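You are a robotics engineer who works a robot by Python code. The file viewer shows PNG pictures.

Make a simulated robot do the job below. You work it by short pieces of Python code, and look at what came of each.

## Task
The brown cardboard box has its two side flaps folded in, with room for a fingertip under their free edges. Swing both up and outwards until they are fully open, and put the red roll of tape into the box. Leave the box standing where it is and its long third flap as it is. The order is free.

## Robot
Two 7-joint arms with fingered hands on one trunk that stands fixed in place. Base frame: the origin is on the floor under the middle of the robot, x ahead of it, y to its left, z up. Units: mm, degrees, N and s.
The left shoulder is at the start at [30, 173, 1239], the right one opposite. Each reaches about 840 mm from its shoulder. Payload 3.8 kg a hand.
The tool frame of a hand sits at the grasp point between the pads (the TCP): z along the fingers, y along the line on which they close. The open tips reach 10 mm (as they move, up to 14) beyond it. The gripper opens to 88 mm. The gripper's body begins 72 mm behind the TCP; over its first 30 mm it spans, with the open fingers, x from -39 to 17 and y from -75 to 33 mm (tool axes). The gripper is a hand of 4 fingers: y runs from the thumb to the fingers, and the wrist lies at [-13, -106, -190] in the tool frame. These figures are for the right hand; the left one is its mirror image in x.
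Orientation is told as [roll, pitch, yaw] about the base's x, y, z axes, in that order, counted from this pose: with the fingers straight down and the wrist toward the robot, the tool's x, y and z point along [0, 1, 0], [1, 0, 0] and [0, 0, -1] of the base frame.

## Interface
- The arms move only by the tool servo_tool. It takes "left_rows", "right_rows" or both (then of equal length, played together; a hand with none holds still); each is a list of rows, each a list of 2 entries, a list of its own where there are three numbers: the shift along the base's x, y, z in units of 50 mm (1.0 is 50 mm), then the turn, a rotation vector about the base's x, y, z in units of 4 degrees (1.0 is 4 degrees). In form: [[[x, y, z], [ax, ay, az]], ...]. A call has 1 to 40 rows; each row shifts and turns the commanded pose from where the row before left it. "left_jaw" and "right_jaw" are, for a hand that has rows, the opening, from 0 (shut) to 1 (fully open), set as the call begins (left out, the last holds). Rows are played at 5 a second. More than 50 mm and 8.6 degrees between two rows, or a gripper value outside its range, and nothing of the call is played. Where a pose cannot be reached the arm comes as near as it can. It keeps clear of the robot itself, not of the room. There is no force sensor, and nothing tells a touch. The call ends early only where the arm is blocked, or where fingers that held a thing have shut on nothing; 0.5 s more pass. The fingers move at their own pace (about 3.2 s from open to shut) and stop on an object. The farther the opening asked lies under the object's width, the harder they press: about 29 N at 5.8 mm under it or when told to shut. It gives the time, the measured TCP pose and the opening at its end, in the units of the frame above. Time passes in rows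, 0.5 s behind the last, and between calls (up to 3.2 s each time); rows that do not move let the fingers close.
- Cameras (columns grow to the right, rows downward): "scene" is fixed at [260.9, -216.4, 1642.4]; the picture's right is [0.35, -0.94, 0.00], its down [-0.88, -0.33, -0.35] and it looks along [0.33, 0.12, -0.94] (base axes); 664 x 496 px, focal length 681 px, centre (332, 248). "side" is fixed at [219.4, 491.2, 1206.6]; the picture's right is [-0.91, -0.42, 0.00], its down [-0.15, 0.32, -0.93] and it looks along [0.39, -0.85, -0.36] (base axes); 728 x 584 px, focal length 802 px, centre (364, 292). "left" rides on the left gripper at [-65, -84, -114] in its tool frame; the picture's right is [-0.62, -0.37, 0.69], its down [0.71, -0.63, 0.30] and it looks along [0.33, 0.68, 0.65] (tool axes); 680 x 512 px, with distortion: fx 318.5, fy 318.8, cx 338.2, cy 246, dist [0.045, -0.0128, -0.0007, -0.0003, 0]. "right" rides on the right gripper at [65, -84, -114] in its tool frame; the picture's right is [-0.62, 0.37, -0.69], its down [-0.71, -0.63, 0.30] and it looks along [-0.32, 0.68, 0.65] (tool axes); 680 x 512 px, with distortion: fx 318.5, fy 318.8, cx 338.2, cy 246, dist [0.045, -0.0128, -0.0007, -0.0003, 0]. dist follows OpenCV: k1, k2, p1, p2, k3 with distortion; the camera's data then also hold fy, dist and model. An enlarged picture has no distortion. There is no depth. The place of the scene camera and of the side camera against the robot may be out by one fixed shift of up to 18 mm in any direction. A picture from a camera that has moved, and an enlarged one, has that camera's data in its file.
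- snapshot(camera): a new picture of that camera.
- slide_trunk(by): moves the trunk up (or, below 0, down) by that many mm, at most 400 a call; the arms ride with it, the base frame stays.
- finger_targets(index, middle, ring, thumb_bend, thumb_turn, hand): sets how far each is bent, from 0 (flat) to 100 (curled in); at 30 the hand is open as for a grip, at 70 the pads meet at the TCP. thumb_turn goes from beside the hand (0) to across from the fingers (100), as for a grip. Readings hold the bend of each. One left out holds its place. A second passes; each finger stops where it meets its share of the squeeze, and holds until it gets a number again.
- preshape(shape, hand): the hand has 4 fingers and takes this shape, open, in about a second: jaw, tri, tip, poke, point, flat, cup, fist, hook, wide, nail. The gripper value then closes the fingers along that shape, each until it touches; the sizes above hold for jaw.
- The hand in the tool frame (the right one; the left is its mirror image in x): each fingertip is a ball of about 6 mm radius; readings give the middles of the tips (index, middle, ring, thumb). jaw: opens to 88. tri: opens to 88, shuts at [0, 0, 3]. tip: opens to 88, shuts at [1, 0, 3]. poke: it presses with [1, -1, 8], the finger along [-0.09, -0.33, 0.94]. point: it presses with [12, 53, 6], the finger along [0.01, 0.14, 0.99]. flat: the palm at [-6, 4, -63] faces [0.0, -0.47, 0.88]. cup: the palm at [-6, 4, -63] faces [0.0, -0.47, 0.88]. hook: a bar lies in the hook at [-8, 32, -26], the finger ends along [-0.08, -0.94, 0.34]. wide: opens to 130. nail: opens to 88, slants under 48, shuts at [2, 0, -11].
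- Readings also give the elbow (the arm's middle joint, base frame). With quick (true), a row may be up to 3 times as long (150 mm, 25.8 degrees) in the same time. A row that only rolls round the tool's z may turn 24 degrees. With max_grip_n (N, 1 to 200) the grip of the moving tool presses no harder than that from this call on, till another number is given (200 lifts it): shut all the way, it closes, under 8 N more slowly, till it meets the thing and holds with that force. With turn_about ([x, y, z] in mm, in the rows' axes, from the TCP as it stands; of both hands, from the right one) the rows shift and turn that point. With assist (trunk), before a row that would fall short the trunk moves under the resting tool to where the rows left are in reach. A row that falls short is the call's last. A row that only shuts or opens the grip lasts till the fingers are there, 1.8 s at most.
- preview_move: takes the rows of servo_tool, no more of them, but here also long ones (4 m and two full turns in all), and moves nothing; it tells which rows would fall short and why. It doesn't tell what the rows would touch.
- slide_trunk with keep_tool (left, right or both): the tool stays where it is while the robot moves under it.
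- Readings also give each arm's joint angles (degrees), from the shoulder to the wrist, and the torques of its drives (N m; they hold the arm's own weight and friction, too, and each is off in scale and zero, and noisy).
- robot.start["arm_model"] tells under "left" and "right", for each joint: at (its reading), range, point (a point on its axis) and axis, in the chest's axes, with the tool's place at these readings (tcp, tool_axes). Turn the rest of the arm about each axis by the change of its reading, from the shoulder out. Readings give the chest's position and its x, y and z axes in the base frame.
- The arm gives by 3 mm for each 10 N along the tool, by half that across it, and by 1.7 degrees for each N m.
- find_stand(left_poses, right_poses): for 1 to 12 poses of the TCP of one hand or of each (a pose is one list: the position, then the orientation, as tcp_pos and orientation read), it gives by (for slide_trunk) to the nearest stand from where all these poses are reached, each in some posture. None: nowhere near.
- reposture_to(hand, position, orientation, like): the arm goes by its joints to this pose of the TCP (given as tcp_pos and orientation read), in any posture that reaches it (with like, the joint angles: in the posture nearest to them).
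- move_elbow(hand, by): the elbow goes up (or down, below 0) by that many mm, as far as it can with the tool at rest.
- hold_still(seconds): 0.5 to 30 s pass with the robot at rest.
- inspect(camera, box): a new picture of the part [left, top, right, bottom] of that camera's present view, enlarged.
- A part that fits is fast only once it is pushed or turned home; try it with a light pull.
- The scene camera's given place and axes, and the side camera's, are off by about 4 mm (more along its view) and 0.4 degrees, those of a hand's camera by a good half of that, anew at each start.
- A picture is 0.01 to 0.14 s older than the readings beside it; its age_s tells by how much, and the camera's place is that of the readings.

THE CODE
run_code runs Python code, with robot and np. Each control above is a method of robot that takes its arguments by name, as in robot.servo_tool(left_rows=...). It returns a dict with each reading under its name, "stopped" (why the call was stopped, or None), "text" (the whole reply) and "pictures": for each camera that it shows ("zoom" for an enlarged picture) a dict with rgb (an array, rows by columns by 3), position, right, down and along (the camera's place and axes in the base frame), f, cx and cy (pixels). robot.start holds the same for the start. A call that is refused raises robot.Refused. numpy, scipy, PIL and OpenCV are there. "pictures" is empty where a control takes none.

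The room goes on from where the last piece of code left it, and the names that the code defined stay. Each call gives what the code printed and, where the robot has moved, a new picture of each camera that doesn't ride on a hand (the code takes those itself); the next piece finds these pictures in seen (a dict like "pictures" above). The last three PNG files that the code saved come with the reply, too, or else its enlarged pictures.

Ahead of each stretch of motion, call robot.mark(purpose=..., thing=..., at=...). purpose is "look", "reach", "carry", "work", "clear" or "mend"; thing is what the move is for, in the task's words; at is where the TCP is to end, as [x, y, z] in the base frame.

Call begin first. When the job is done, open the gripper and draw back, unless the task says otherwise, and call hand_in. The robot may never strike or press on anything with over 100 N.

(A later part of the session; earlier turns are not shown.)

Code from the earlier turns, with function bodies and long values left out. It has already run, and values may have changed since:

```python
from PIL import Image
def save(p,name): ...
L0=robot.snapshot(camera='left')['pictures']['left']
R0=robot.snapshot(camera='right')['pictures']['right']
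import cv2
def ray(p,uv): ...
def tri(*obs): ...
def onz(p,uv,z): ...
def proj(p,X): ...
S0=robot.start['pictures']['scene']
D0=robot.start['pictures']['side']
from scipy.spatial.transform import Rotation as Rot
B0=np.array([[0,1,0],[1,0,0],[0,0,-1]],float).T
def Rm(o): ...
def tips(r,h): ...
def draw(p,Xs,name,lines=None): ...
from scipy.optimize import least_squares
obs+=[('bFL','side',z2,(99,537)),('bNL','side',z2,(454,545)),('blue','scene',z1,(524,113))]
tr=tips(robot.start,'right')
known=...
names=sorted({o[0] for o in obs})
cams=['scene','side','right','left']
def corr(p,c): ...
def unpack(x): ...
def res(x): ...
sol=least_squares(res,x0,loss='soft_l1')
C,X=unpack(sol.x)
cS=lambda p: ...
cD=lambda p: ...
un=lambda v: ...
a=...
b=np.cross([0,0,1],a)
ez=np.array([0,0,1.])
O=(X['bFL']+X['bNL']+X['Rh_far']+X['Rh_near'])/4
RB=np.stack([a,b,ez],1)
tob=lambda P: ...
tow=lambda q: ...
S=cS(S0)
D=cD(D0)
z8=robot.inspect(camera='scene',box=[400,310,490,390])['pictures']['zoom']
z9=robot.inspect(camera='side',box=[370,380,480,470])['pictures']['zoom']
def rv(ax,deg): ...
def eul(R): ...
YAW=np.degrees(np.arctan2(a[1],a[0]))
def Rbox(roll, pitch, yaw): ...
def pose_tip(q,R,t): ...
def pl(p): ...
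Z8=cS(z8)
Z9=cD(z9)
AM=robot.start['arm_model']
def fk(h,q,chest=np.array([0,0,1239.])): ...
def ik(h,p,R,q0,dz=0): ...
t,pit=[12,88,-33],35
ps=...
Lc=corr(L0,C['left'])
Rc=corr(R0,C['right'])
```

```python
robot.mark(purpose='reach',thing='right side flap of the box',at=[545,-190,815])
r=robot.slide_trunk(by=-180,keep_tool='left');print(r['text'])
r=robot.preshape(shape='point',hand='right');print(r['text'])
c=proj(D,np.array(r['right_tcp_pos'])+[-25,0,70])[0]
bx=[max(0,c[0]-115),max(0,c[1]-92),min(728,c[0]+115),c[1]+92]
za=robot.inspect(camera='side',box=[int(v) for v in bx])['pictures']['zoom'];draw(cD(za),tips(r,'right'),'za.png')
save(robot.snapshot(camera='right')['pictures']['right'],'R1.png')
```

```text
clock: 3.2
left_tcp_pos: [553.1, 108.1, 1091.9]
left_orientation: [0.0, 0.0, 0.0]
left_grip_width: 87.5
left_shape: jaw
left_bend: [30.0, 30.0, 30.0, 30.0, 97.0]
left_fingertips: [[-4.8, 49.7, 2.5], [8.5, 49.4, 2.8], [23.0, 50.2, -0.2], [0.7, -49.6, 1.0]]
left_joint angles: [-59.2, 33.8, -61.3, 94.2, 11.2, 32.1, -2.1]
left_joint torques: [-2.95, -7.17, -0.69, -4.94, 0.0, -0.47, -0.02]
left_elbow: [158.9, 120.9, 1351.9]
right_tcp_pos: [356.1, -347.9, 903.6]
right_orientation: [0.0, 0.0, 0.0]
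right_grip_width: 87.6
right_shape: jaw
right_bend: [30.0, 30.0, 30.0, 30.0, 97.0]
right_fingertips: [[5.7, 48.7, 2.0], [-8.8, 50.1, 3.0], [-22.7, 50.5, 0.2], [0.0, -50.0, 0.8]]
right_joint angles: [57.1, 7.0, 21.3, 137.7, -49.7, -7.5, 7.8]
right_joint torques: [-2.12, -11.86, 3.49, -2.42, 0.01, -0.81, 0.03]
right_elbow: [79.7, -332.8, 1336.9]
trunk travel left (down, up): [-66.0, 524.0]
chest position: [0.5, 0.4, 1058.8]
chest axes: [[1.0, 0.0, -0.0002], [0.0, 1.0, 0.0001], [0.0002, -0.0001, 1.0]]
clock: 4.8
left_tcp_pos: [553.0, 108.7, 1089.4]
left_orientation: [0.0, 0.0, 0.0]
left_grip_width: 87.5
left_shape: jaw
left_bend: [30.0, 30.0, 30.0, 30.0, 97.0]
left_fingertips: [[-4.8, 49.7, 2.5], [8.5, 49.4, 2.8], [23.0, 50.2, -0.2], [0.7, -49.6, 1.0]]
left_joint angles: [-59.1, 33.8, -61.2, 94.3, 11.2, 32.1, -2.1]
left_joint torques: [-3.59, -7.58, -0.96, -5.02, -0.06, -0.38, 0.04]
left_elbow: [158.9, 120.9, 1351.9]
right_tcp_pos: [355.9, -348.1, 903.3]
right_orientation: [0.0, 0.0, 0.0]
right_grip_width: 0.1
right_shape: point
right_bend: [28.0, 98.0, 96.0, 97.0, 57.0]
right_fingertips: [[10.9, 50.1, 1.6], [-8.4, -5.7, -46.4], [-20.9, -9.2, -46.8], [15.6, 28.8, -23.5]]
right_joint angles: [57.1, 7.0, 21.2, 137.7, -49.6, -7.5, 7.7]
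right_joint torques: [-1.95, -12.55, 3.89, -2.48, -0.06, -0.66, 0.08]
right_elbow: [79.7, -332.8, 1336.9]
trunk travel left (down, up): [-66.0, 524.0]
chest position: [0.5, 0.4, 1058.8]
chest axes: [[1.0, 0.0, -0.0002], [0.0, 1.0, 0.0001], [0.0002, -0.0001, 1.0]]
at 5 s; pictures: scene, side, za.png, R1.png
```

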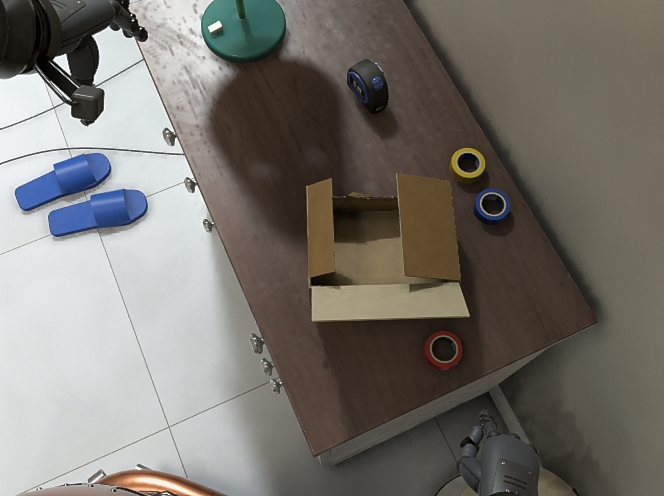

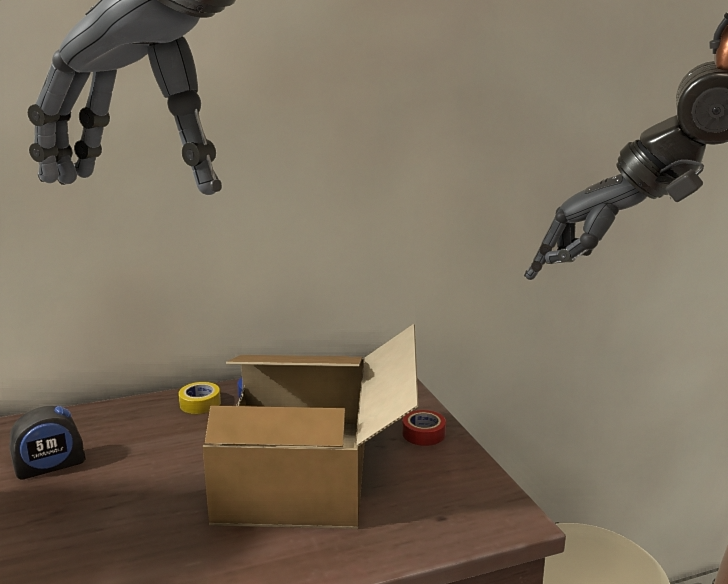

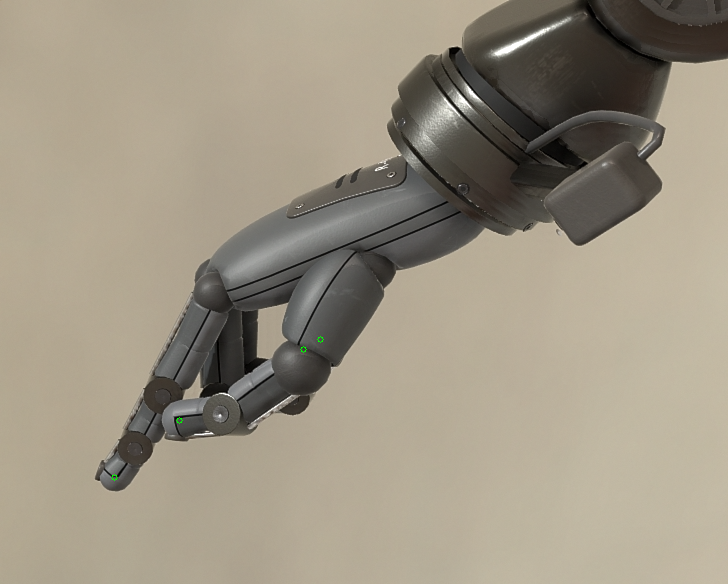

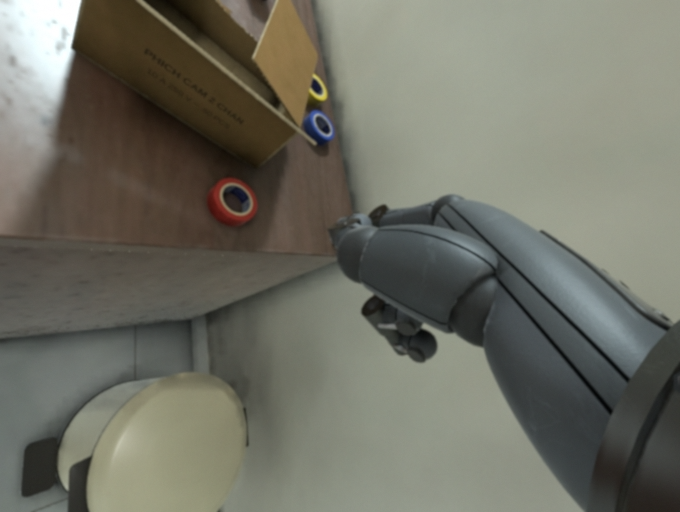

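```python
from scipy.interpolate import PchipInterpolator, CubicSpline
def cap(p,q,r0,r1=None,n=5):
    r1=r0 if r1 is None else r1
    return [list(np.array(p)*(1-s)+np.array(q)*s)+[r0*(1-s)+r1*s] for s in np.linspace(0,1,n)]
TIP=np.array([10.9,50.1,1.6])
IDX=np.array(cap(TIP,[10.5,34,-30],6.2,7,10)+cap([10.5,34,-30],[10,20,-69],7.5,8,8)+[[10.8,43.5,-10,8],[10.5,34,-30,9]])
BODY=[]
for x in(6,-10,-27): BODY+=cap([x,14,-74],[x*.7-4,-55,-108],12,16,7)
BODY+=cap([-13,-66,-132],[-13,-106,-190],40,45,4)+[[68,-88,-120,26],[70,-104,-140,14]]
REST=np.array(BODY+cap([15.6,28.8,-23.5],[17,13,-26],6.5,9,4)+cap([17,13,-26],[14,-15,-45],8,11)+cap([14,-15,-45],[4,-33,-80],12,14)
  +sum([cap([x0,22,-70],[x1,17,-26],8,9)+cap([x1,17,-26],[x2,-5,-28],9,9)+cap([x2,-5,-28],[x2,-8,-46],8,6) for x0,x1,x2 in((-10,-10,-9),(-30,-26,-22))],[]))
def sdbox(Pn,c,ax,h):
    d=np.abs((Pn-c)@np.array(ax).T)-h
    return np.linalg.norm(np.maximum(d,0),axis=1)+np.minimum(d.max(1),0)
HR=np.array([0,-97.5,792.]);HL=np.array([5,96.5,792.])
def flapbox(s,th):
    t=np.radians(th)
    if s=='R': u=np.array([0,np.cos(t),np.sin(t)]);return HR+u*40,[[1,0,0],u,np.cross([1,0,0],u)],np.array([72,40,1.5])
    if s=='L': u=np.array([0,-np.cos(t),np.sin(t)]);return HL+u*19.7,[[1,0,0],u,np.cross([1,0,0],u)],np.array([66,19.7,1.5])
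    u=un([-56.5,0,44]);return np.array([-73,-1,791])+u*36,[[0,1,0],u,np.cross([0,1,0],u)],np.array([96,36,1.5])
E=np.eye(3)
WALLS=[(np.array([-72,0,747]),E,np.array([1.5,98,46])),(np.array([71,0,747]),E,np.array([1.5,98,46])),(np.array([0,97,747]),E,np.array([73,1.5,46])),(np.array([0,-97.5,747]),E,np.array([73,1.5,46]))]
def clr(Sp,pose,bxs):
    Pn=tob(pose[0]+Sp[:,:3]@pose[1].T);return min((sdbox(Pn,*bb)-Sp[:,3]).min() for bb in bxs)
def wallclr(Sp,pose): return (((pose[0]+Sp[:,:3]@pose[1].T)[:,:2]-[623.6,-485.1])@[-.702,.712]-Sp[:,3]).min()
def sim(poses,th,every=1):
    th=dict(th);ALL=np.vstack([IDX,REST])
    for i,p in enumerate(poses):
        for s in 'RL':
            while clr(IDX,p,[flapbox(s,th[s])])<0 and th[s]<260: th[s]+=1
        if i%every==0 or i==len(poses)-1:
            print(i,tob(p[0]+p[1]@TIP),th,'idx-flaps %.0f rest-R %.0f rest-L %.0f long %.0f walls %.0f room %.0f'%(clr(IDX,p,[flapbox(s,th[s]) for s in 'RL']),clr(REST,p,[flapbox('R',th['R'])]),clr(REST,p,[flapbox('L',th['L'])]),clr(ALL,p,[flapbox('G',0)]),clr(ALL,p,WALLS),wallclr(ALL,p)))
    return th
def cur(r,h='right'): return np.array(r[h+'_tcp_pos']),Rm(r[h+'_orientation'])
def mkrows(p0,poses):
    rows=[];pp,Rp=p0
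    for p,R in poses:
        d=(p-pp)/50;w=np.degrees(Rot.from_matrix(R@Rp.T).as_rotvec())/4
        assert np.linalg.norm(d)<=1 and np.linalg.norm(w)<=2.14,(d,w)
        rows.append([[float(v) for v in d],[float(v) for v in w]]);pp,Rp=p,R
    return rows
def path(W,n,t=TIP,wts=None,ease=True):
    W=np.array(W,float);d=np.linalg.norm(np.diff(W[:,:3],axis=0),axis=1)+1e-6
    s=np.r_[0,np.cumsum(d)];f=PchipInterpolator(s,W)
    u=np.linspace(0,1,n+1)[1:]
    if ease: u=.25*u+.75*(3*u**2-2*u**3)
    tt=np.r_[0,np.cumsum(d*(np.ones(len(d)) if wts is None else np.array(wts)))]
    return [pose_tip(w[:3],Rbox(*w[3:]),t) for w in f(PchipInterpolator(tt/tt[-1],s)(u))]
p0=cur(r);q0=tob(p0[0]+p0[1]@TIP)
oR=[25,5,-45]
A1=path([[*q0,0,0,-YAW],[-110,-20,892,12,3,-34],[-15,6,845,24,5,-44],[-5,-12,808,*oR],[-5,-34,795,*oR]],20,wts=[1,1.2,2,3])
sim(A1,{'R':20,'L':34})
def arcR(ang,rad=64): return [-5,HR[1]+rad*np.cos(np.radians(ang)),HR[2]+rad*np.sin(np.radians(ang))]
def oriR(ang):
    s=np.clip((ang-50)/125,0,1);return list(np.array(oR)*(1-s)+np.array([5,5,-25])*s)
A2=[pose_tip(arcR(g),Rbox(*oriR(g)),TIP) for g in np.arange(3,176,2)]
sim(A2,{'R':20,'L':34},5)
print(robot.preview_move(right_rows=mkrows(p0,A1+A2[4::5]))['text'])
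```

```text
0 [-246.5  -80.6  901.7] {'R': 20, 'L': 34} idx-flaps 193 rest-R 217 rest-L 260 long 128 walls 198 room 243
1 [-233.9  -73.9  901.5] {'R': 20, 'L': 34} idx-flaps 181 rest-R 205 rest-L 247 long 117 walls 187 room 245
2 [-217.5  -65.5  901. ] {'R': 20, 'L': 34} idx-flaps 165 rest-R 189 rest-L 230 long 103 walls 174 room 249
3 [-198.2  -56.   900.1] {'R': 20, 'L': 34} idx-flaps 146 rest-R 171 rest-L 210 long 88 walls 158 room 253
4 [-176.7  -46.1  898.7] {'R': 20, 'L': 34} idx-flaps 126 rest-R 152 rest-L 188 long 72 walls 142 room 257
5 [-153.6  -36.3  896.8] {'R': 20, 'L': 34} idx-flaps 106 rest-R 133 rest-L 166 long 59 walls 125 room 259
6 [-129.8  -27.   894.4] {'R': 20, 'L': 34} idx-flaps 87 rest-R 115 rest-L 144 long 52 walls 110 room 258
7 [-105.6  -18.5  891.4] {'R': 20, 'L': 34} idx-flaps 72 rest-R 101 rest-L 124 long 53 walls 97 room 257
8 [-77.6  -9.6 884.2] {'R': 20, 'L': 34} idx-flaps 59 rest-R 87 rest-L 99 long 63 walls 85 room 254
9 [-49.3  -1.4 872.5] {'R': 20, 'L': 34} idx-flaps 50 rest-R 78 rest-L 74 long 58 walls 76 room 251
10 [-27.6   4.1 858.8] {'R': 20, 'L': 34} idx-flaps 40 rest-R 67 rest-L 56 long 55 walls 72 room 248
11 [-15.7   6.  846.1] {'R': 20, 'L': 34} idx-flaps 32 rest-R 57 rest-L 43 long 52 walls 67 room 245
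12 [ -9.9   2.7 832.5] {'R': 20, 'L': 34} idx-flaps 22 rest-R 44 rest-L 32 long 44 walls 53 room 240
13 [ -6.3  -4.2 818.7] {'R': 20, 'L': 34} idx-flaps 11 rest-R 30 rest-L 20 long 35 walls 40 room 232
14 [ -5.  -10.9 809.2] {'R': 20, 'L': 34} idx-flaps 8 rest-R 18 rest-L 13 long 29 walls 31 room 225
15 [ -5.  -17.  803.6] {'R': 20, 'L': 34} idx-flaps 6 rest-R 10 rest-L 13 long 24 walls 26 room 220
16 [ -5.  -23.1 799.8] {'R': 20, 'L': 34} idx-flaps 3 rest-R 3 rest-L 16 long 21 walls 23 room 214
17 [ -5.  -28.2 797.3] {'R': 20, 'L': 34} idx-flaps 2 rest-R -2 rest-L 19 long 19 walls 21 room 210
18 [ -5.  -31.8 795.8] {'R': 20, 'L': 34} idx-flaps 0 rest-R -5 rest-L 21 long 18 walls 19 room 206
19 [ -5. -34. 795.] {'R': 21, 'L': 34} idx-flaps 0 rest-R -6 rest-L 22 long 17 walls 18 room 204
0 [ -5.  -33.6 795.3] {'R': 21, 'L': 34} idx-flaps 0 rest-R -6 rest-L 22 long 18 walls 19 room 205
5 [ -5.  -35.1 806.4] {'R': 28, 'L': 34} idx-flaps 1 rest-R -4 rest-L 29 long 26 walls 29 room 203
10 [ -5.  -38.6 817. ] {'R': 35, 'L': 34} idx-flaps 0 rest-R -1 rest-L 38 long 35 walls 39 room 200
15 [ -5.  -43.8 826.9] {'R': 43, 'L': 34} idx-flaps 1 rest-R 1 rest-L 48 long 42 walls 48 room 195
20 [ -5.  -50.7 835.6] {'R': 51, 'L': 34} idx-flaps 0 rest-R 3 rest-L 59 long 49 walls 56 room 189
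25 [ -5.  -59.  843.1] {'R': 60, 'L': 34} idx-flaps 0 rest-R 4 rest-L 71 long 56 walls 56 room 181
30 [ -5.  -68.4 849. ] {'R': 70, 'L': 34} idx-flaps 0 rest-R 5 rest-L 85 long 61 walls 56 room 172
35 [ -5.  -78.8 853.2] {'R': 80, 'L': 34} idx-flaps 0 rest-R 7 rest-L 92 long 65 walls 56 room 163
40 [ -5.  -89.7 855.5] {'R': 90, 'L': 34} idx-flaps 0 rest-R 8 rest-L 98 long 68 walls 57 room 153
45 [  -5.  -100.8  855.9] {'R': 100, 'L': 34} idx-flaps 0 rest-R 10 rest-L 103 long 69 walls 57 room 142
50 [  -5.  -111.9  854.4] {'R': 110, 'L': 34} idx-flaps 0 rest-R 12 rest-L 109 long 68 walls 57 room 132
55 [  -5.  -122.5  850.9] {'R': 120, 'L': 34} idx-flaps 0 rest-R 14 rest-L 114 long 67 walls 56 room 122
60 [  -5.  -132.4  845.7] {'R': 130, 'L': 34} idx-flaps 0 rest-R 17 rest-L 118 long 67 walls 56 room 113
65 [  -5.  -141.1  838.8] {'R': 140, 'L': 34} idx-flaps 0 rest-R 19 rest-L 122 long 65 walls 56 room 105
70 [  -5.  -148.6  830.5] {'R': 150, 'L': 34} idx-flaps 0 rest-R 22 rest-L 125 long 64 walls 56 room 98
75 [  -5.  -154.5  821.1] {'R': 160, 'L': 34} idx-flaps 0 rest-R 24 rest-L 127 long 59 walls 54 room 92
80 [  -5.  -158.7  810.7] {'R': 170, 'L': 34} idx-flaps 0 rest-R 27 rest-L 129 long 54 walls 49 room 85
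85 [  -5.  -161.   799.8] {'R': 180, 'L': 34} idx-flaps 0 rest-R 25 rest-L 130 long 49 walls 44 room 80
86 [  -5.  -161.3  797.6] {'R': 182, 'L': 34} idx-flaps 0 rest-R 25 rest-L 130 long 48 walls 43 room 79
every row is in reach
right fingertips at the last pose, as now bent (base frame): [[667.0, -313.0, 801.0], [611.0, -324.0, 853.0], [607.0, -336.0, 855.0], [646.0, -304.0, 827.0]]
at 5 s; pictures: scene, side
```

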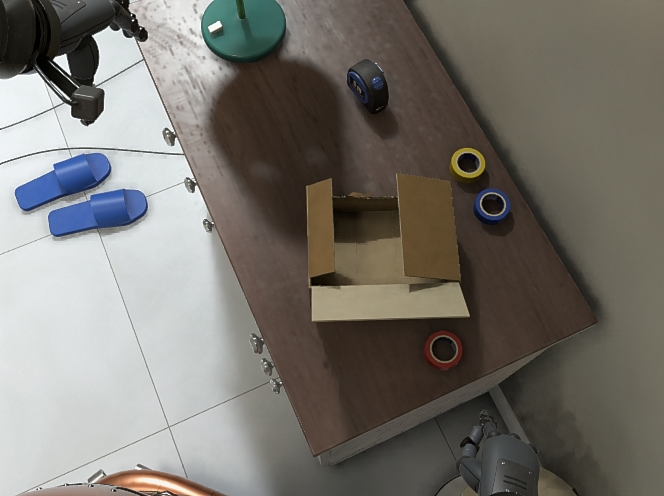

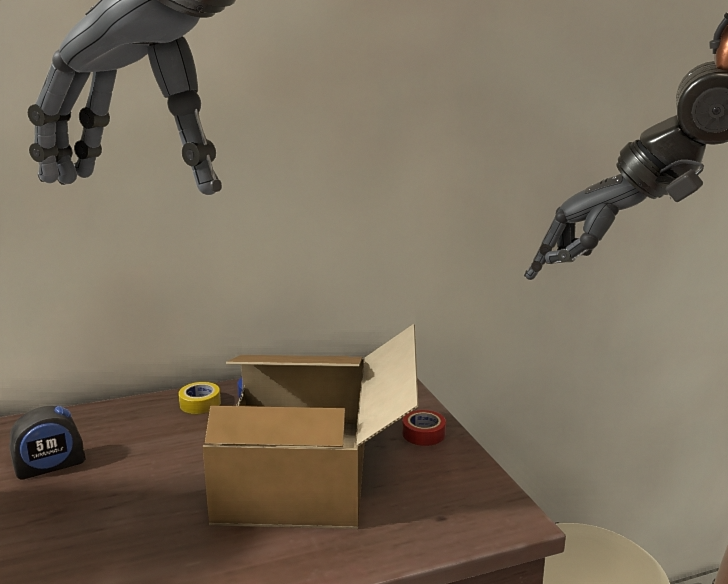

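```python
ALL=np.vstack([IDX,REST]);FD=un([0,.39,.92])
def evalo(s,o,at,rad,th):
    H=HR if s=='R' else HL;sg=1 if s=='R' else -1
    tp=lambda g:[at,H[1]+sg*rad*np.cos(np.radians(g)),H[2]+rad*np.sin(np.radians(g))]
    R=Rbox(*o);g=th[s]
    while clr(IDX,pose_tip(tp(g),R,TIP),[flapbox(s,th[s])])<1 and g>-40: g-=2
    p=pose_tip(tp(g),R,TIP);d=(R@FD)@RB
    return g,np.degrees(np.arctan2(-sg*d[1],-d[2])),clr(REST,p,[flapbox('R',th['R'])]),clr(REST,p,[flapbox('L',th['L'])]),clr(ALL,p,[flapbox('G',0)]),clr(REST,p,WALLS)
for s,yaws,rolls,rad,th in(('R',(-45,-55,-65,-75,-90),(10,20,30),66,{'R':20,'L':34}),('L',(0,15,30,45,60),(-10,-20,-30),28,{'R':170,'L':34})):
    for yw in yaws:
        for ro in rolls:
            for pi in(0,12):
                print(s,(ro,pi,yw),np.array(evalo(s,(ro,pi,yw),0,rad,th)))
```

```text
R (10, 0, -45) [-12.   26.7  -9.7  26.6   6.9   5.3]
R (10, 12, -45) [-40.   17.8  -8.6  40.5   6.8   4.5]
R (20, 0, -45) [  0.   36.7 -10.2  19.7  14.6  14. ]
R (20, 12, -45) [-10.   27.8  -8.1  26.2  18.2  16.7]
R (30, 0, -45) [ 6.  46.7 -4.8 11.4 14.5 16.1]
R (30, 12, -45) [ 2.  37.8 -2.2 20.  25.4 24.9]
R (10, 0, -55) [-8.  29.1 -7.4 20.  11.4  9.7]
R (10, 12, -55) [-40.   19.   -8.6  36.1   9.8   7.2]
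R (20, 0, -55) [ 2.  39.1 -3.7 13.3 15.8 14.4]
R (20, 12, -55) [-10.   29.   -5.   20.   17.3  15.6]
R (30, 0, -55) [ 6.  49.1  0.1  2.9 14.5 12.9]
R (30, 12, -55) [ 2.  39.   0.1 13.8 23.2 21.8]
R (10, 0, -65) [-4.  31.   1.9 16.4 17.2 15.5]
R (10, 12, -65) [-40.   20.   -9.2  30.1  14.5  11.5]
R (20, 0, -65) [ 4.  41.   4.1  8.9 18.5 16.8]
R (20, 12, -65) [-8.  30.   1.8 16.2 19.8 18.1]
R (30, 0, -65) [ 8.  51.   6.9 -2.  16.2 14.5]
R (30, 12, -65) [ 2.  40.   5.7  8.9 22.5 20.8]
R (10, 0, -75) [-2.  32.3  8.9 14.1 23.2 21.4]
R (10, 12, -75) [-40.   20.6  -6.6  25.8  20.5  17.4]
R (20, 0, -75) [ 4.  42.3 11.9  4.9 22.1 20.3]
R (20, 12, -75) [-2.  30.6  8.2 16.4 27.  25.2]
R (30, 0, -75) [ 8.  52.3 14.2 -6.3 19.8 18. ]
R (30, 12, -75) [ 4.  40.6 12.1  7.3 25.7 24. ]
R (10, 0, -90) [ 0.  33.   9.9 13.8 32.1 30.3]
R (10, 12, -90) [-40.   21.   -6.   22.5  25.6  23.8]
R (20, 0, -90) [ 4.  43.  12.9  2.8 31.  29.2]
R (20, 12, -90) [-2.  31.   9.7 15.2 31.6 29.8]
R (30, 0, -90) [ 8.  53.  14.9 -8.6 29.8 26. ]
R (30, 12, -90) [ 4.  41.  12.1  5.5 31.7 29.9]
L (-10, 0, 0) [-40.   10.  118.7 -10.2   8.8   7. ]
L (-10, 12, 0) [-40.   10.  119.   -9.1  20.1  16.8]
L (-20, 0, 0) [-40.   20.  105.4 -10.3   8.1   6.4]
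L (-20, 12, 0) [-40.   20.  105.4  -8.9  16.8  15. ]
L (-30, 0, 0) [-10.   30.   90.9  -6.1   8.5   6.8]
L (-30, 12, 0) [-8.  30.  91.2 -1.1 19.3 17.5]
L (-10, 0, 15) [-40.   16.3 105.3  -4.7  13.1  13.4]
L (-10, 12, 15) [-40.   12.9 113.5  -9.   26.   20.3]
L (-20, 0, 15) [-40.   26.3  81.5   1.8   9.6   9.2]
L (-20, 12, 15) [-40.   22.9  94.7  -2.6  23.4  21.6]
L (-30, 0, 15) [ 2.  36.3 68.7  1.5 11.1 15.1]
L (-30, 12, 15) [-2.  32.9 79.6  2.8 27.  25.2]
L (-10, 0, 30) [-40.   22.   82.8   5.4  14.5  13.1]
L (-10, 12, 30) [-40.   15.5 105.3  -1.6  30.9  24. ]
L (-20, 0, 30) [-2.  32.  67.9  2.8 22.3 22. ]
L (-20, 12, 30) [-40.   25.5  80.1   4.3  25.5  23.9]
L (-30, 0, 30) [ 6.  42.  45.3  6.1 12.2 18.1]
L (-30, 12, 30) [ 2.  35.5 67.1  6.2 34.  32.7]
L (-10, 0, 45) [-10.   26.7  77.2   3.9  28.9  27.3]
L (-10, 12, 45) [-40.   17.8  98.    3.4  34.3  27.6]
L (-20, 0, 45) [ 4.  36.7 56.1  7.6 26.8 25.2]
L (-20, 12, 45) [-8.  27.8 80.5  4.9 38.4 36.8]
L (-30, 0, 45) [10.  46.7 30.9 10.3 12.2 19.5]
L (-30, 12, 45) [ 4.  37.8 58.1  9.3 35.2 33.5]
L (-10, 0, 60) [-2.  30.2 74.1  8.2 33.5 37.3]
L (-10, 12, 60) [-40.   19.5  92.6   5.8  41.2  30.8]
L (-20, 0, 60) [ 6.  40.2 49.7 11.6 16.9 32.4]
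L (-20, 12, 60) [-4.  29.5 77.   8.4 44.9 43.2]
L (-30, 0, 60) [12.  50.2 23.2 13.9 -2.4 24.3]
L (-30, 12, 60) [ 6.  39.5 53.4 12.1 32.5 39. ]
at 5 s; pictures: none, as the robot has not moved
```

```python
IDX0=IDX.copy();TIP0=TIP.copy();MCP=np.array([10,20,-69.])
def setidx(ext):
    global IDX,TIP,FD,ALL
    Rr=rv([1,0,0],-ext);IDX=IDX0.copy();IDX[:,:3]=MCP+(IDX0[:,:3]-MCP)@Rr.T;TIP=IDX[0,:3].copy();FD=un(TIP-MCP);ALL=np.vstack([IDX,REST])
for ext in(22,35):
    setidx(ext);print(ext,TIP)
    for s,yaws,rolls,rad,th in(('R',(-35,-50,-60),(15,25),66,{'R':20,'L':34}),('L',(10,25,40),(-15,-25),28,{'R':170,'L':34})):
        for yw in yaws:
            for ro in rolls:
                for pi in(ext-10,):
                    print(s,(ro,pi,yw),np.array(evalo(s,(ro,pi,yw),5,rad,th)))
```

```text
22 [ 10.9  74.4 -14.8]
R (15, 12, -35) [-4.  34.9 -8.5 23.8  4.4  7.1]
R (25, 12, -35) [ 4.  44.9 -8.  18.2  8.2 10.2]
R (15, 12, -50) [ 4.  41.1  4.5 12.4 11.8 13.7]
R (25, 12, -50) [ 8.  51.1  6.6  5.2  9.3 10.6]
R (15, 12, -60) [ 4.  44.1 14.2  5.2 13.9 12.7]
R (25, 12, -60) [ 8.  54.1 17.1 -2.7  9.8  8.3]
L (-15, 12, 10) [-40.   22.2 102.7  -1.3  -2.   -3.7]
L (-25, 12, 10) [-6.  32.2 87.8 -0.1  1.  -0.7]
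L (-15, 12, 25) [-4.  31.1 90.2  8.8 13.1 11.4]
L (-25, 12, 25) [ 6.  41.1 71.9  9.7 10.5  8.7]
L (-15, 12, 40) [ 4.  38.2 78.9 16.9 23.7 22.1]
L (-25, 12, 40) [10.  48.2 58.  18.8 17.4 16.8]
35 [ 10.9  85.2 -28.4]
R (15, 25, -35) [-4.  34.9 -6.4 23.3  6.4  9.8]
R (25, 25, -35) [ 4.  44.9 -2.4 16.5  9.3 13.6]
R (15, 25, -50) [ 4.  41.1 11.2 14.3 14.3 15. ]
R (25, 25, -50) [ 8.  51.1 14.2  4.1 10.7 13.6]
R (15, 25, -60) [ 4.  44.1 20.7  8.2 15.9 14.4]
R (25, 25, -60) [ 8.  54.1 23.9 -3.5 11.6 11.3]
L (-15, 25, 10) [-40.   22.2 104.2  -0.   -2.8  -3.6]
L (-25, 25, 10) [-6.  32.2 90.   2.   1.3  0.6]
L (-15, 25, 25) [-4.  31.1 86.2 12.6 14.2 13.1]
L (-25, 25, 25) [ 6.  41.1 80.9 14.1  9.5  7.9]
L (-15, 25, 40) [ 4.  38.2 73.6 23.6 20.4 18.7]
L (-25, 25, 40) [10.  48.2 70.8 25.5 17.4 15.7]
at 5 s; pictures: none, as the robot has not moved
```

```python
setidx(0)
oR=[22,5,-74]
A1=path([[*q0,0,0,-YAW],[-110,-28,890,10,3,-48],[-14,-3,846,20,5,-71],[-3,-13,810,*oR],[-3,-31.5,794,*oR]],20,t=TIP,wts=[1,1.3,2,3])
sim(A1,{'R':20,'L':34})
def arcR(ang,rad=66): return [-3,HR[1]+rad*np.cos(np.radians(ang)),HR[2]+rad*np.sin(np.radians(ang))]
def oriR(ang):
    s=np.clip((ang-45)/130,0,1);return list(np.array(oR)*(1-s)+np.array([2,5,-35])*s)
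A2=[pose_tip(arcR(g),Rbox(*oriR(g)),TIP) for g in np.arange(3,176,2)]
sim(A2,{'R':20,'L':34},5)
print(robot.preview_move(right_rows=mkrows(p0,A1+A2[4::5]))['text'])
```

```text
0 [-246.2  -81.1  901.7] {'R': 20, 'L': 34} idx-flaps 193 rest-R 217 rest-L 260 long 128 walls 198 room 242
1 [-233.1  -75.1  901.4] {'R': 20, 'L': 34} idx-flaps 180 rest-R 204 rest-L 246 long 116 walls 187 room 245
2 [-216.2  -67.7  900.8] {'R': 20, 'L': 34} idx-flaps 164 rest-R 187 rest-L 229 long 102 walls 173 room 249
3 [-196.3  -59.3  899.6] {'R': 20, 'L': 34} idx-flaps 145 rest-R 168 rest-L 208 long 86 walls 156 room 253
4 [-174.4  -50.5  897.8] {'R': 20, 'L': 34} idx-flaps 125 rest-R 148 rest-L 186 long 70 walls 139 room 253
5 [-151.3  -41.9  895.4] {'R': 20, 'L': 34} idx-flaps 104 rest-R 128 rest-L 164 long 57 walls 122 room 253
6 [-127.7  -33.7  892.5] {'R': 20, 'L': 34} idx-flaps 85 rest-R 110 rest-L 140 long 50 walls 107 room 251
7 [-104.2  -26.2  889.1] {'R': 20, 'L': 34} idx-flaps 69 rest-R 95 rest-L 119 long 52 walls 95 room 249
8 [-78.1 -18.3 882.7] {'R': 20, 'L': 34} idx-flaps 56 rest-R 83 rest-L 96 long 62 walls 84 room 246
9 [-52.2 -10.9 873.1] {'R': 20, 'L': 34} idx-flaps 47 rest-R 75 rest-L 77 long 56 walls 76 room 243
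10 [-31.1  -5.6 861.8] {'R': 20, 'L': 34} idx-flaps 38 rest-R 68 rest-L 62 long 57 walls 73 room 240
11 [-17.4  -3.2 850.3] {'R': 20, 'L': 34} idx-flaps 29 rest-R 60 rest-L 47 long 56 walls 68 room 237
12 [-10.   -3.9 838.3] {'R': 20, 'L': 34} idx-flaps 20 rest-R 52 rest-L 34 long 51 walls 56 room 234
13 [ -5.1  -7.6 823.6] {'R': 20, 'L': 34} idx-flaps 9 rest-R 41 rest-L 21 long 42 walls 42 room 229
14 [ -3.1 -11.8 812.4] {'R': 20, 'L': 34} idx-flaps 5 rest-R 33 rest-L 11 long 34 walls 33 room 224
15 [ -3.  -16.2 805.5] {'R': 20, 'L': 34} idx-flaps 6 rest-R 27 rest-L 6 long 29 walls 27 room 220
16 [ -3.  -21.5 800.6] {'R': 20, 'L': 34} idx-flaps 5 rest-R 21 rest-L 4 long 25 walls 23 room 215
17 [ -3.  -26.1 797.3] {'R': 20, 'L': 34} idx-flaps 4 rest-R 16 rest-L 6 long 22 walls 21 room 211
18 [ -3.  -29.5 795.2] {'R': 20, 'L': 34} idx-flaps 3 rest-R 13 rest-L 7 long 21 walls 19 room 208
19 [ -3.  -31.5 794. ] {'R': 20, 'L': 34} idx-flaps 3 rest-R 11 rest-L 7 long 20 walls 19 room 206
0 [ -3.  -31.6 795.5] {'R': 20, 'L': 34} idx-flaps 1 rest-R 10 rest-L 8 long 21 walls 20 room 206
5 [ -3.  -33.2 806.8] {'R': 26, 'L': 34} idx-flaps 0 rest-R 12 rest-L 17 long 30 walls 28 room 204
10 [ -3.  -36.7 817.8] {'R': 34, 'L': 34} idx-flaps 1 rest-R 14 rest-L 27 long 38 walls 37 room 201
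15 [ -3.  -42.1 827.9] {'R': 42, 'L': 34} idx-flaps 0 rest-R 16 rest-L 38 long 46 walls 47 room 196
20 [ -3.  -49.2 837. ] {'R': 51, 'L': 34} idx-flaps 1 rest-R 17 rest-L 50 long 53 walls 55 room 189
25 [ -3.  -57.8 844.7] {'R': 60, 'L': 34} idx-flaps 0 rest-R 17 rest-L 64 long 60 walls 58 room 181
30 [ -3.  -67.5 850.8] {'R': 70, 'L': 34} idx-flaps 0 rest-R 18 rest-L 77 long 65 walls 58 room 172
35 [ -3.  -78.2 855.1] {'R': 80, 'L': 34} idx-flaps 0 rest-R 18 rest-L 91 long 69 walls 58 room 163
40 [ -3.  -89.5 857.5] {'R': 90, 'L': 34} idx-flaps 0 rest-R 18 rest-L 104 long 71 walls 59 room 152
45 [  -3.  -101.   857.9] {'R': 100, 'L': 34} idx-flaps 0 rest-R 19 rest-L 111 long 72 walls 59 room 141
50 [  -3.  -112.3  856.3] {'R': 110, 'L': 34} idx-flaps 0 rest-R 20 rest-L 114 long 71 walls 59 room 131
55 [  -3.  -123.3  852.8] {'R': 120, 'L': 34} idx-flaps 0 rest-R 20 rest-L 117 long 69 walls 58 room 121
60 [  -3.  -133.4  847.4] {'R': 130, 'L': 34} idx-flaps 0 rest-R 21 rest-L 120 long 66 walls 58 room 111
65 [  -3.  -142.5  840.3] {'R': 140, 'L': 34} idx-flaps 0 rest-R 22 rest-L 123 long 64 walls 58 room 103
70 [  -3.  -150.2  831.7] {'R': 150, 'L': 34} idx-flaps 0 rest-R 24 rest-L 124 long 63 walls 58 room 96
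75 [  -3.  -156.3  822. ] {'R': 160, 'L': 34} idx-flaps 0 rest-R 25 rest-L 125 long 61 walls 54 room 90
80 [  -3.  -160.6  811.3] {'R': 170, 'L': 34} idx-flaps 0 rest-R 27 rest-L 126 long 58 walls 49 room 86
85 [  -3. -163.  800.] {'R': 180, 'L': 34} idx-flaps 0 rest-R 26 rest-L 127 long 53 walls 44 room 82
86 [  -3.  -163.2  797.8] {'R': 182, 'L': 34} idx-flaps 0 rest-R 26 rest-L 127 long 51 walls 43 room 81
every row is in reach
right fingertips at the last pose, as now bent (base frame): [[669.0, -314.0, 801.0], [613.0, -318.0, 853.0], [607.0, -329.0, 855.0], [651.0, -303.0, 827.0]]
at 5 s; pictures: scene, side
```

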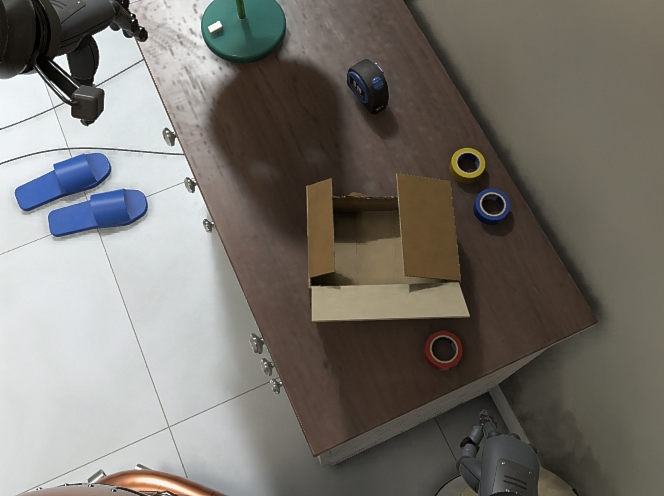

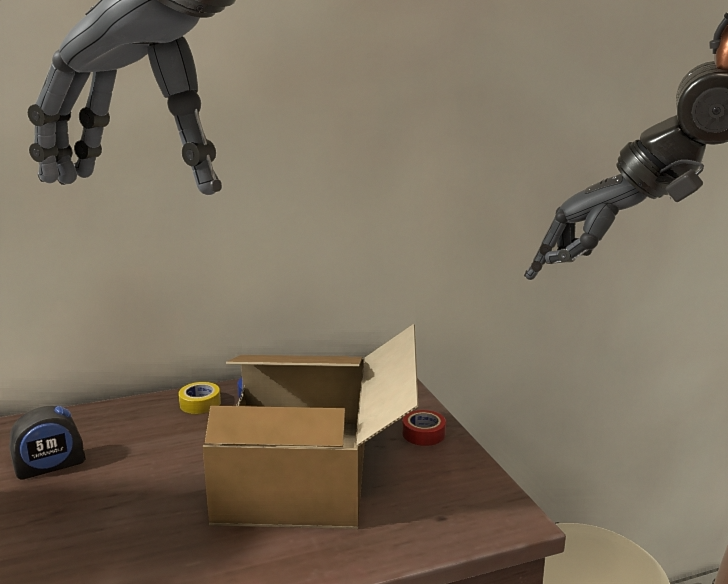

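```python
oR=[22,7,-74]
A1=path([[*q0,0,0,-YAW],[-110,-30,886,10,4,-48],[-18,-6,848,20,7,-71],[-3,-8,822,*oR]],14,t=TIP,wts=[1,1.2,1.8])
def go(poses,**kw):
    global r
    r=robot.servo_tool(right_rows=mkrows(cur(r),poses),**kw)
    p,R=cur(r)
    print('stopped',r['stopped'],'t',r['clock'],'err',p-poses[-1][0],np.degrees(Rot.from_matrix(R@poses[-1][1].T).as_rotvec()),'tips(box)',tob(tips(r,'right')).tolist() if 0 else tob(tips(r,'right'))[0])
    print('q',r['right_joint angles'],'tq',r['right_joint torques'],'bend',r['right_bend'],'w',r['right_grip_width'],'chest',r['chest position'],'elbow',r['right_elbow'])
    return r
def look(hand=True):
    global zs,zd,zr
    zs=robot.inspect(camera='scene',box=[280,150,520,390])['pictures']['zoom'];save(zs,'zs.png')
    zd=robot.inspect(camera='side',box=[170,300,470,545])['pictures']['zoom'];save(zd,'zd.png')
    if hand: zr=robot.snapshot(camera='right')['pictures']['right'];save(zr,'zr.png')
robot.mark(purpose='reach',thing='right side flap of the box',at=[float(v) for v in pose_tip([-3,-31.5,793],Rbox(*oR),TIP)[0]])
go(A1);look()
```

```text
stopped None t 8.1 err [ 0.5 -1.  -0.8] [0.3 0.1 0.2] tips(box) [ -2.5  -7.4 820.3]
q [-26.5, 64.9, -17.4, 90.4, 100.4, -53.4, -48.7] tq [-4.14, -20.74, 1.01, -3.18, -0.38, -0.61, 0.07] bend [29.0, 100.0, 100.0, 99.0, 88.0] w 0.1 chest [0.2, -0.7, 1058.9] elbow [309.5, -90.2, 1204.3]
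at 8 s; pictures: scene, side, zs.png, zd.png, zr.png
```

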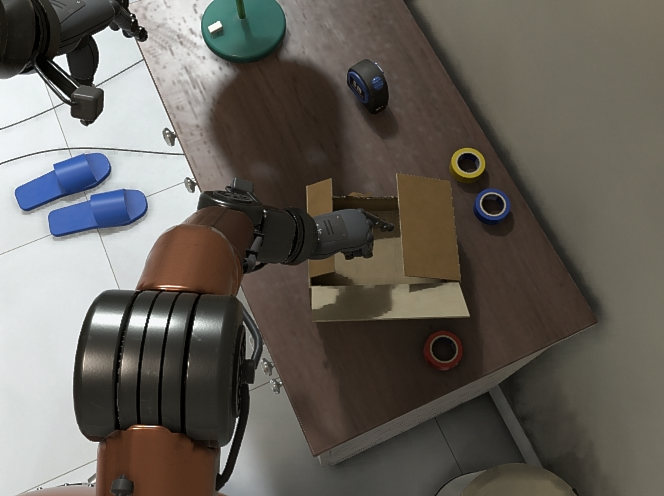

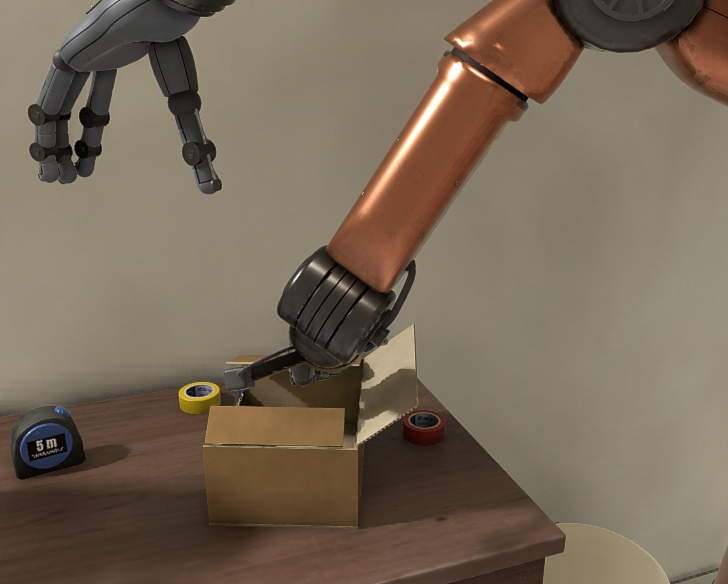

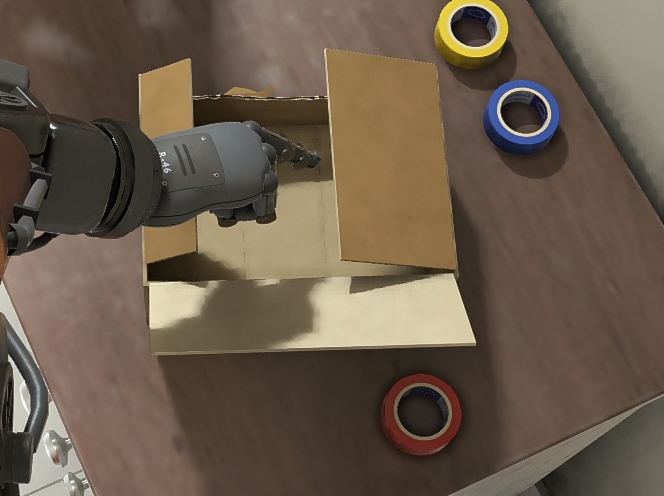

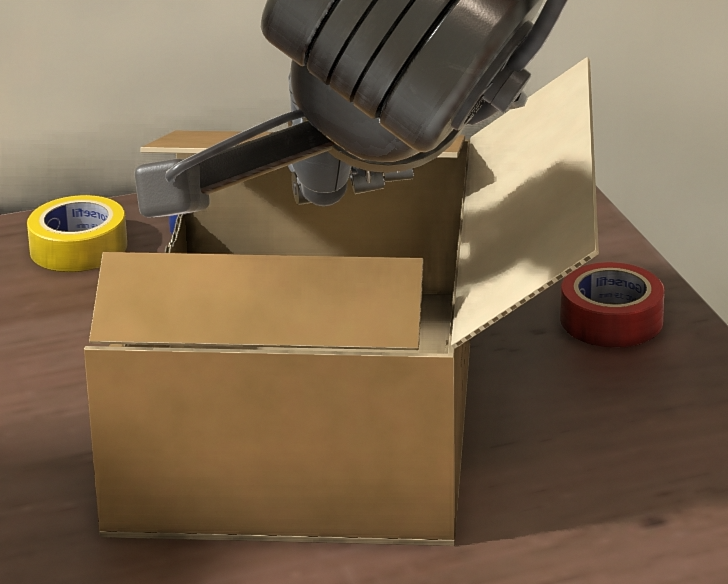

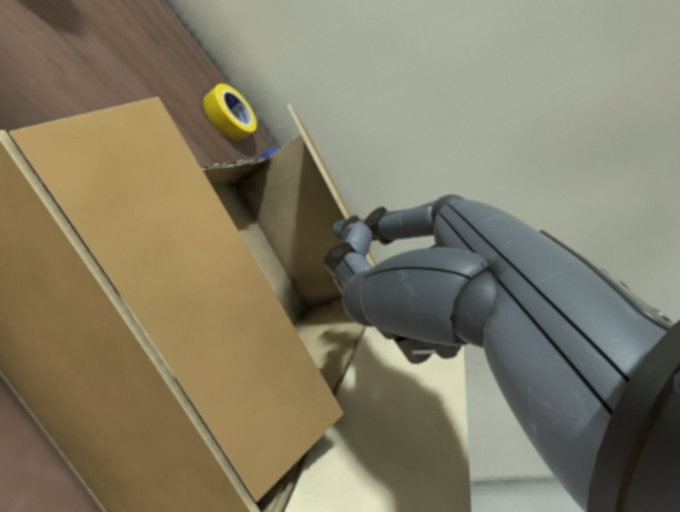

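```python
print(r['right_fingertips'])
for n,uv in (('Lfree_far',(159,97)),('Lfree_near',(343,413)),('Rfree_far',(289,104)),('Lh_far',(9,131)),('Lh_near',(257,502))): print(n,proj(zr,X[n])[0],uv)
p,R=cur(r)
Y,e=tri((cD(zd),(325,185)),(zr,(366,298)));print('thumb mcp tool',(Y-p)@R,e,tob(Y))
Y,e=tri((cD(zd),(310,186)),(zr,(340,260)));print('thumb ip tool',(Y-p)@R,e,tob(Y))
print(proj(cS(zs),tips(r,'right')),proj(zr,tips(r,'right')))
def drawmodel(pic,name,Sp=None):
    Sp=ALL if Sp is None else Sp
    p,R=cur(r);W=p+Sp[:,:3]@R.T;im=np.ascontiguousarray(pic['rgb'].copy())
    for w,uv,rad in zip(W,proj(pic,W),Sp[:,3]):
        cv2.circle(im,(int(uv[0]),int(uv[1])),int(rad*pic['f']/((w-pic['position'])@pic['along'])),(0,255,0),1)
    Image.fromarray(im).save(name)
drawmodel(cD(zd),'m1.png');drawmodel(cS(zs),'m2.png')
```

```text
[[11.7, 48.4, 1.7], [-8.3, -6.3, -48.5], [-21.1, -7.5, -52.5], [14.6, 25.8, -23.0]]
Lfree_far [168.8  97.4] (159, 97)
Lfree_near [346.8 402. ] (343, 413)
Rfree_far [292.4 104.9] (289, 104)
Lh_far [ 26.6 132.3] (9, 131)
Lh_near [265.3 484.8] (257, 502)
thumb mcp tool [  9.6 -16.7 -41. ] [1.2 1.2] [-21.1  63.6 846.3]
thumb ip tool [ 13.2   9.6 -18.1] [1.7 1.7] [-11.1  34.2 830. ]
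[[308.1 156.5]
 [217.6 186.7]
 [220.6 203.6]
 [264.8 150.6]] [[344.7 225.6]
 [420.7 303.8]
 [447.8 326.9]
 [360.9 230.8]]
at 8 s; pictures: m1.png, m2.png
```

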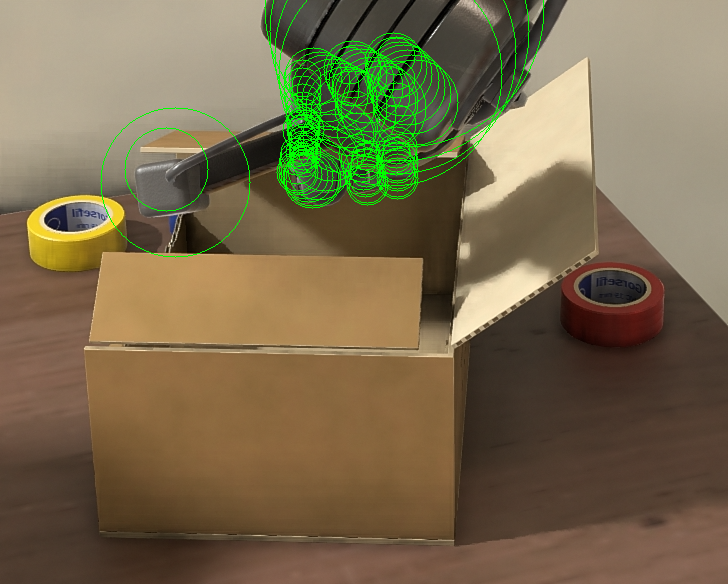

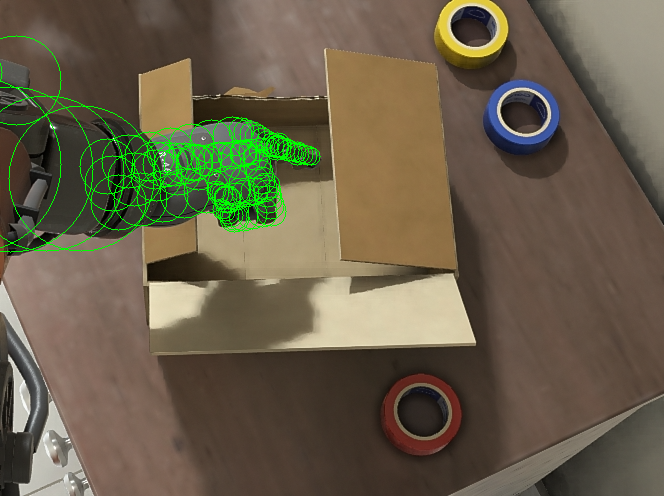

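```python
zb=robot.inspect(camera='scene',box=[345,190,425,260])['pictures']['zoom'];draw(cS(zb),tips(r,'right'),'zb.png')
zc=robot.inspect(camera='right',box=[280,170,440,290])['pictures']['zoom'];draw(zc,tips(r,'right'),'zc.png')
print(proj(cS(zb),tips(r,'right')),proj(zc,tips(r,'right')))
print(proj(R0,tips(robot.start,'right')),proj(L0,tips(robot.start,'left')))
im=Image.fromarray(R0['rgb']).crop((220,190,460,460)).resize((960,1080),Image.BICUBIC);im.save('r0c.png')
```

```text
[[356.2 253.3]
 [ 45.9 356.7]
 [ 56.3 414.7]
 [207.8 233.2]] [[275.4 237.2]
 [598.  569.7]
 [712.  666.8]
 [344.7 259.4]]
[[346.2 236.1]
 [360.6 252.8]
 [377.8 267.2]
 [263.9 409.9]] [[328.1 235.5]
 [315.  252.1]
 [296.7 266.8]
 [409.3 408.4]]
at 8 s; pictures: zb.png, zc.png, r0c.png
```

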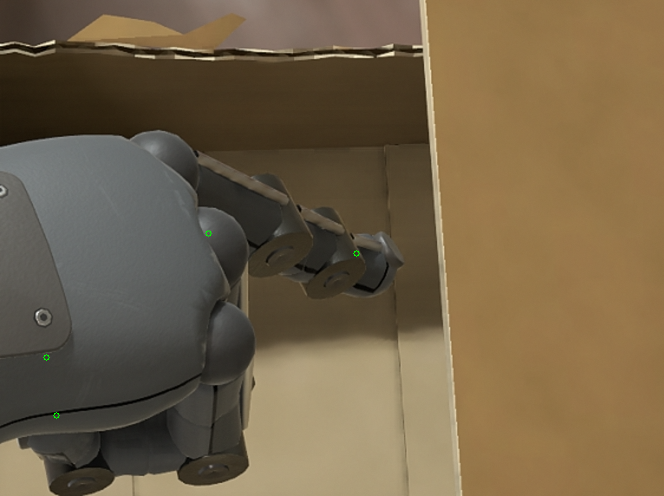

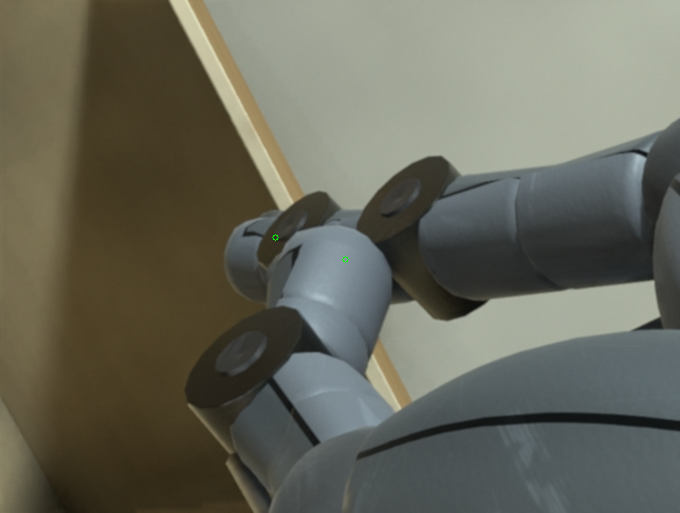

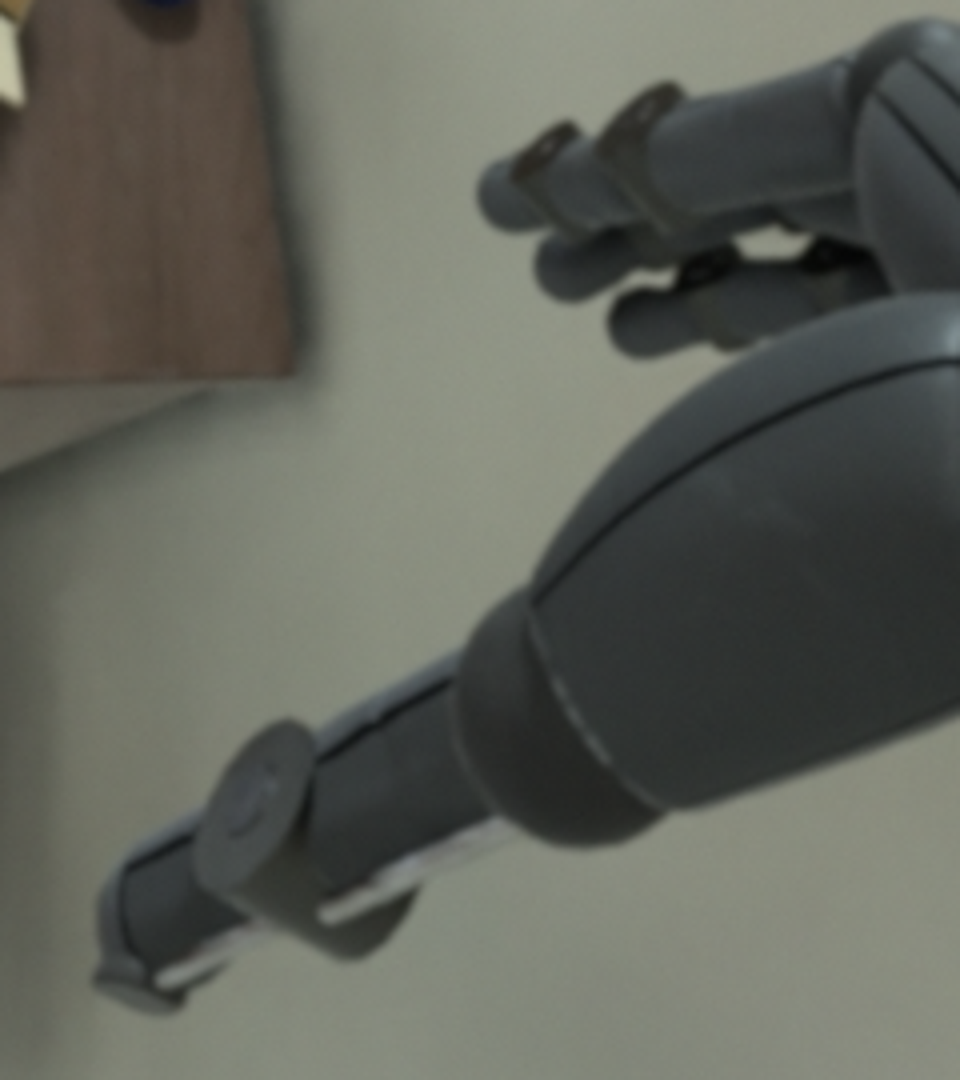

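```python
def corrc(p,c):
    M=np.stack([p['right'],p['down'],p['along']],1)
    return corr(p,np.r_[M@c[:3],M@c[3:]])
zr1=zr
obs2=obs+[(n,'right',zr1,uv) for n,uv in (('Lfree_far',(159,97)),('Lfree_near',(343,413)),('Rfree_far',(290,103)),('Lh_far',(9,131)),('Lh_near',(257,502)))]
t1=tips(r,'right')
known2=[(*k,5 if k[1]=='side' else 12) for k in known]+[(t1[0],'scene',zb,(362,264),6),(t1[0],'right',zc,(267,260),8),(t1[3],'right',zc,(343,274),10)]+[(tr[i],'right',R0,uv,2.5) for i,uv in enumerate([(348.3,238.5),(362.8,256),(381,270.5),(260,419)])]
def res2(x):
    C,X=unpack(x);r_=[]
    cc=lambda p,c:(corrc if c=='right' else corr)(p,C[c])
    for k,c,p,uv in obs2: r_+=list((proj(cc(p,c),X[k])[0]-uv)/(2.5 if p is zr1 else 1.3))
    for Y,c,p,uv,sg in known2: r_+=list((proj(cc(p,c),Y)[0]-uv)/sg)
    for i,c in enumerate(cams):
        s=1 if i<2 else .6
        r_+=list(x[6*i:6*i+3]/(3*s))+list(x[6*i+3:6*i+6]/(.3*s))
    r_+=list(x[24:27]/9)
    return np.array(r_)
sol2=least_squares(res2,sol.x,loss='soft_l1');C,X=unpack(sol2.x)
cR=lambda p:corrc(p,C['right'])
print({k:np.round(v,2).tolist() for k,v in C.items()},np.sqrt(np.mean(res2(sol2.x)**2)))
for n in names: print(n,tob(X[n]))
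S=cS(S0);D=cD(D0)
```

```text
{'scene': [11.4, 0.95, -8.77, -0.02, -0.15, 0.15], 'side': [8.46, -1.06, -7.93, 0.05, 0.05, -0.2], 'right': [1.47, -1.56, 2.58, 0.13, -0.52, -0.21], 'left': [0.91, 1.17, 0.03, 0.21, -0.09, 0.13]} 0.5475376009361546
Lfree_far [ 71.3  66.4 815.9]
Lfree_near [-59.2  65.5 815.6]
Lh_far [ 70.7  99.3 793.9]
Lh_near [-59.6  97.6 793.7]
Rfree_far [ 73.2 -21.1 820.3]
Rfree_near [-69.8 -21.1 821.3]
Rh_far [ 73.2 -96.2 793.2]
Rh_near [-69.1 -95.4 794.2]
bFL [ 73.  101.  702.1]
bNL [-73.4  99.  701.4]
blue [  67.8 -171.1  720.7]
long_L [-128.5   95.   836.3]
long_R [-128.6  -94.7  836.5]
longh_L [-72.6  95.5 793.6]
longh_R [-72.  -95.5 791.6]
red [-143.2  -79.8  720.9]
yellow [ 137.7 -141.3  721.9]
at 8 s; pictures: none, as the robot has not moved
```

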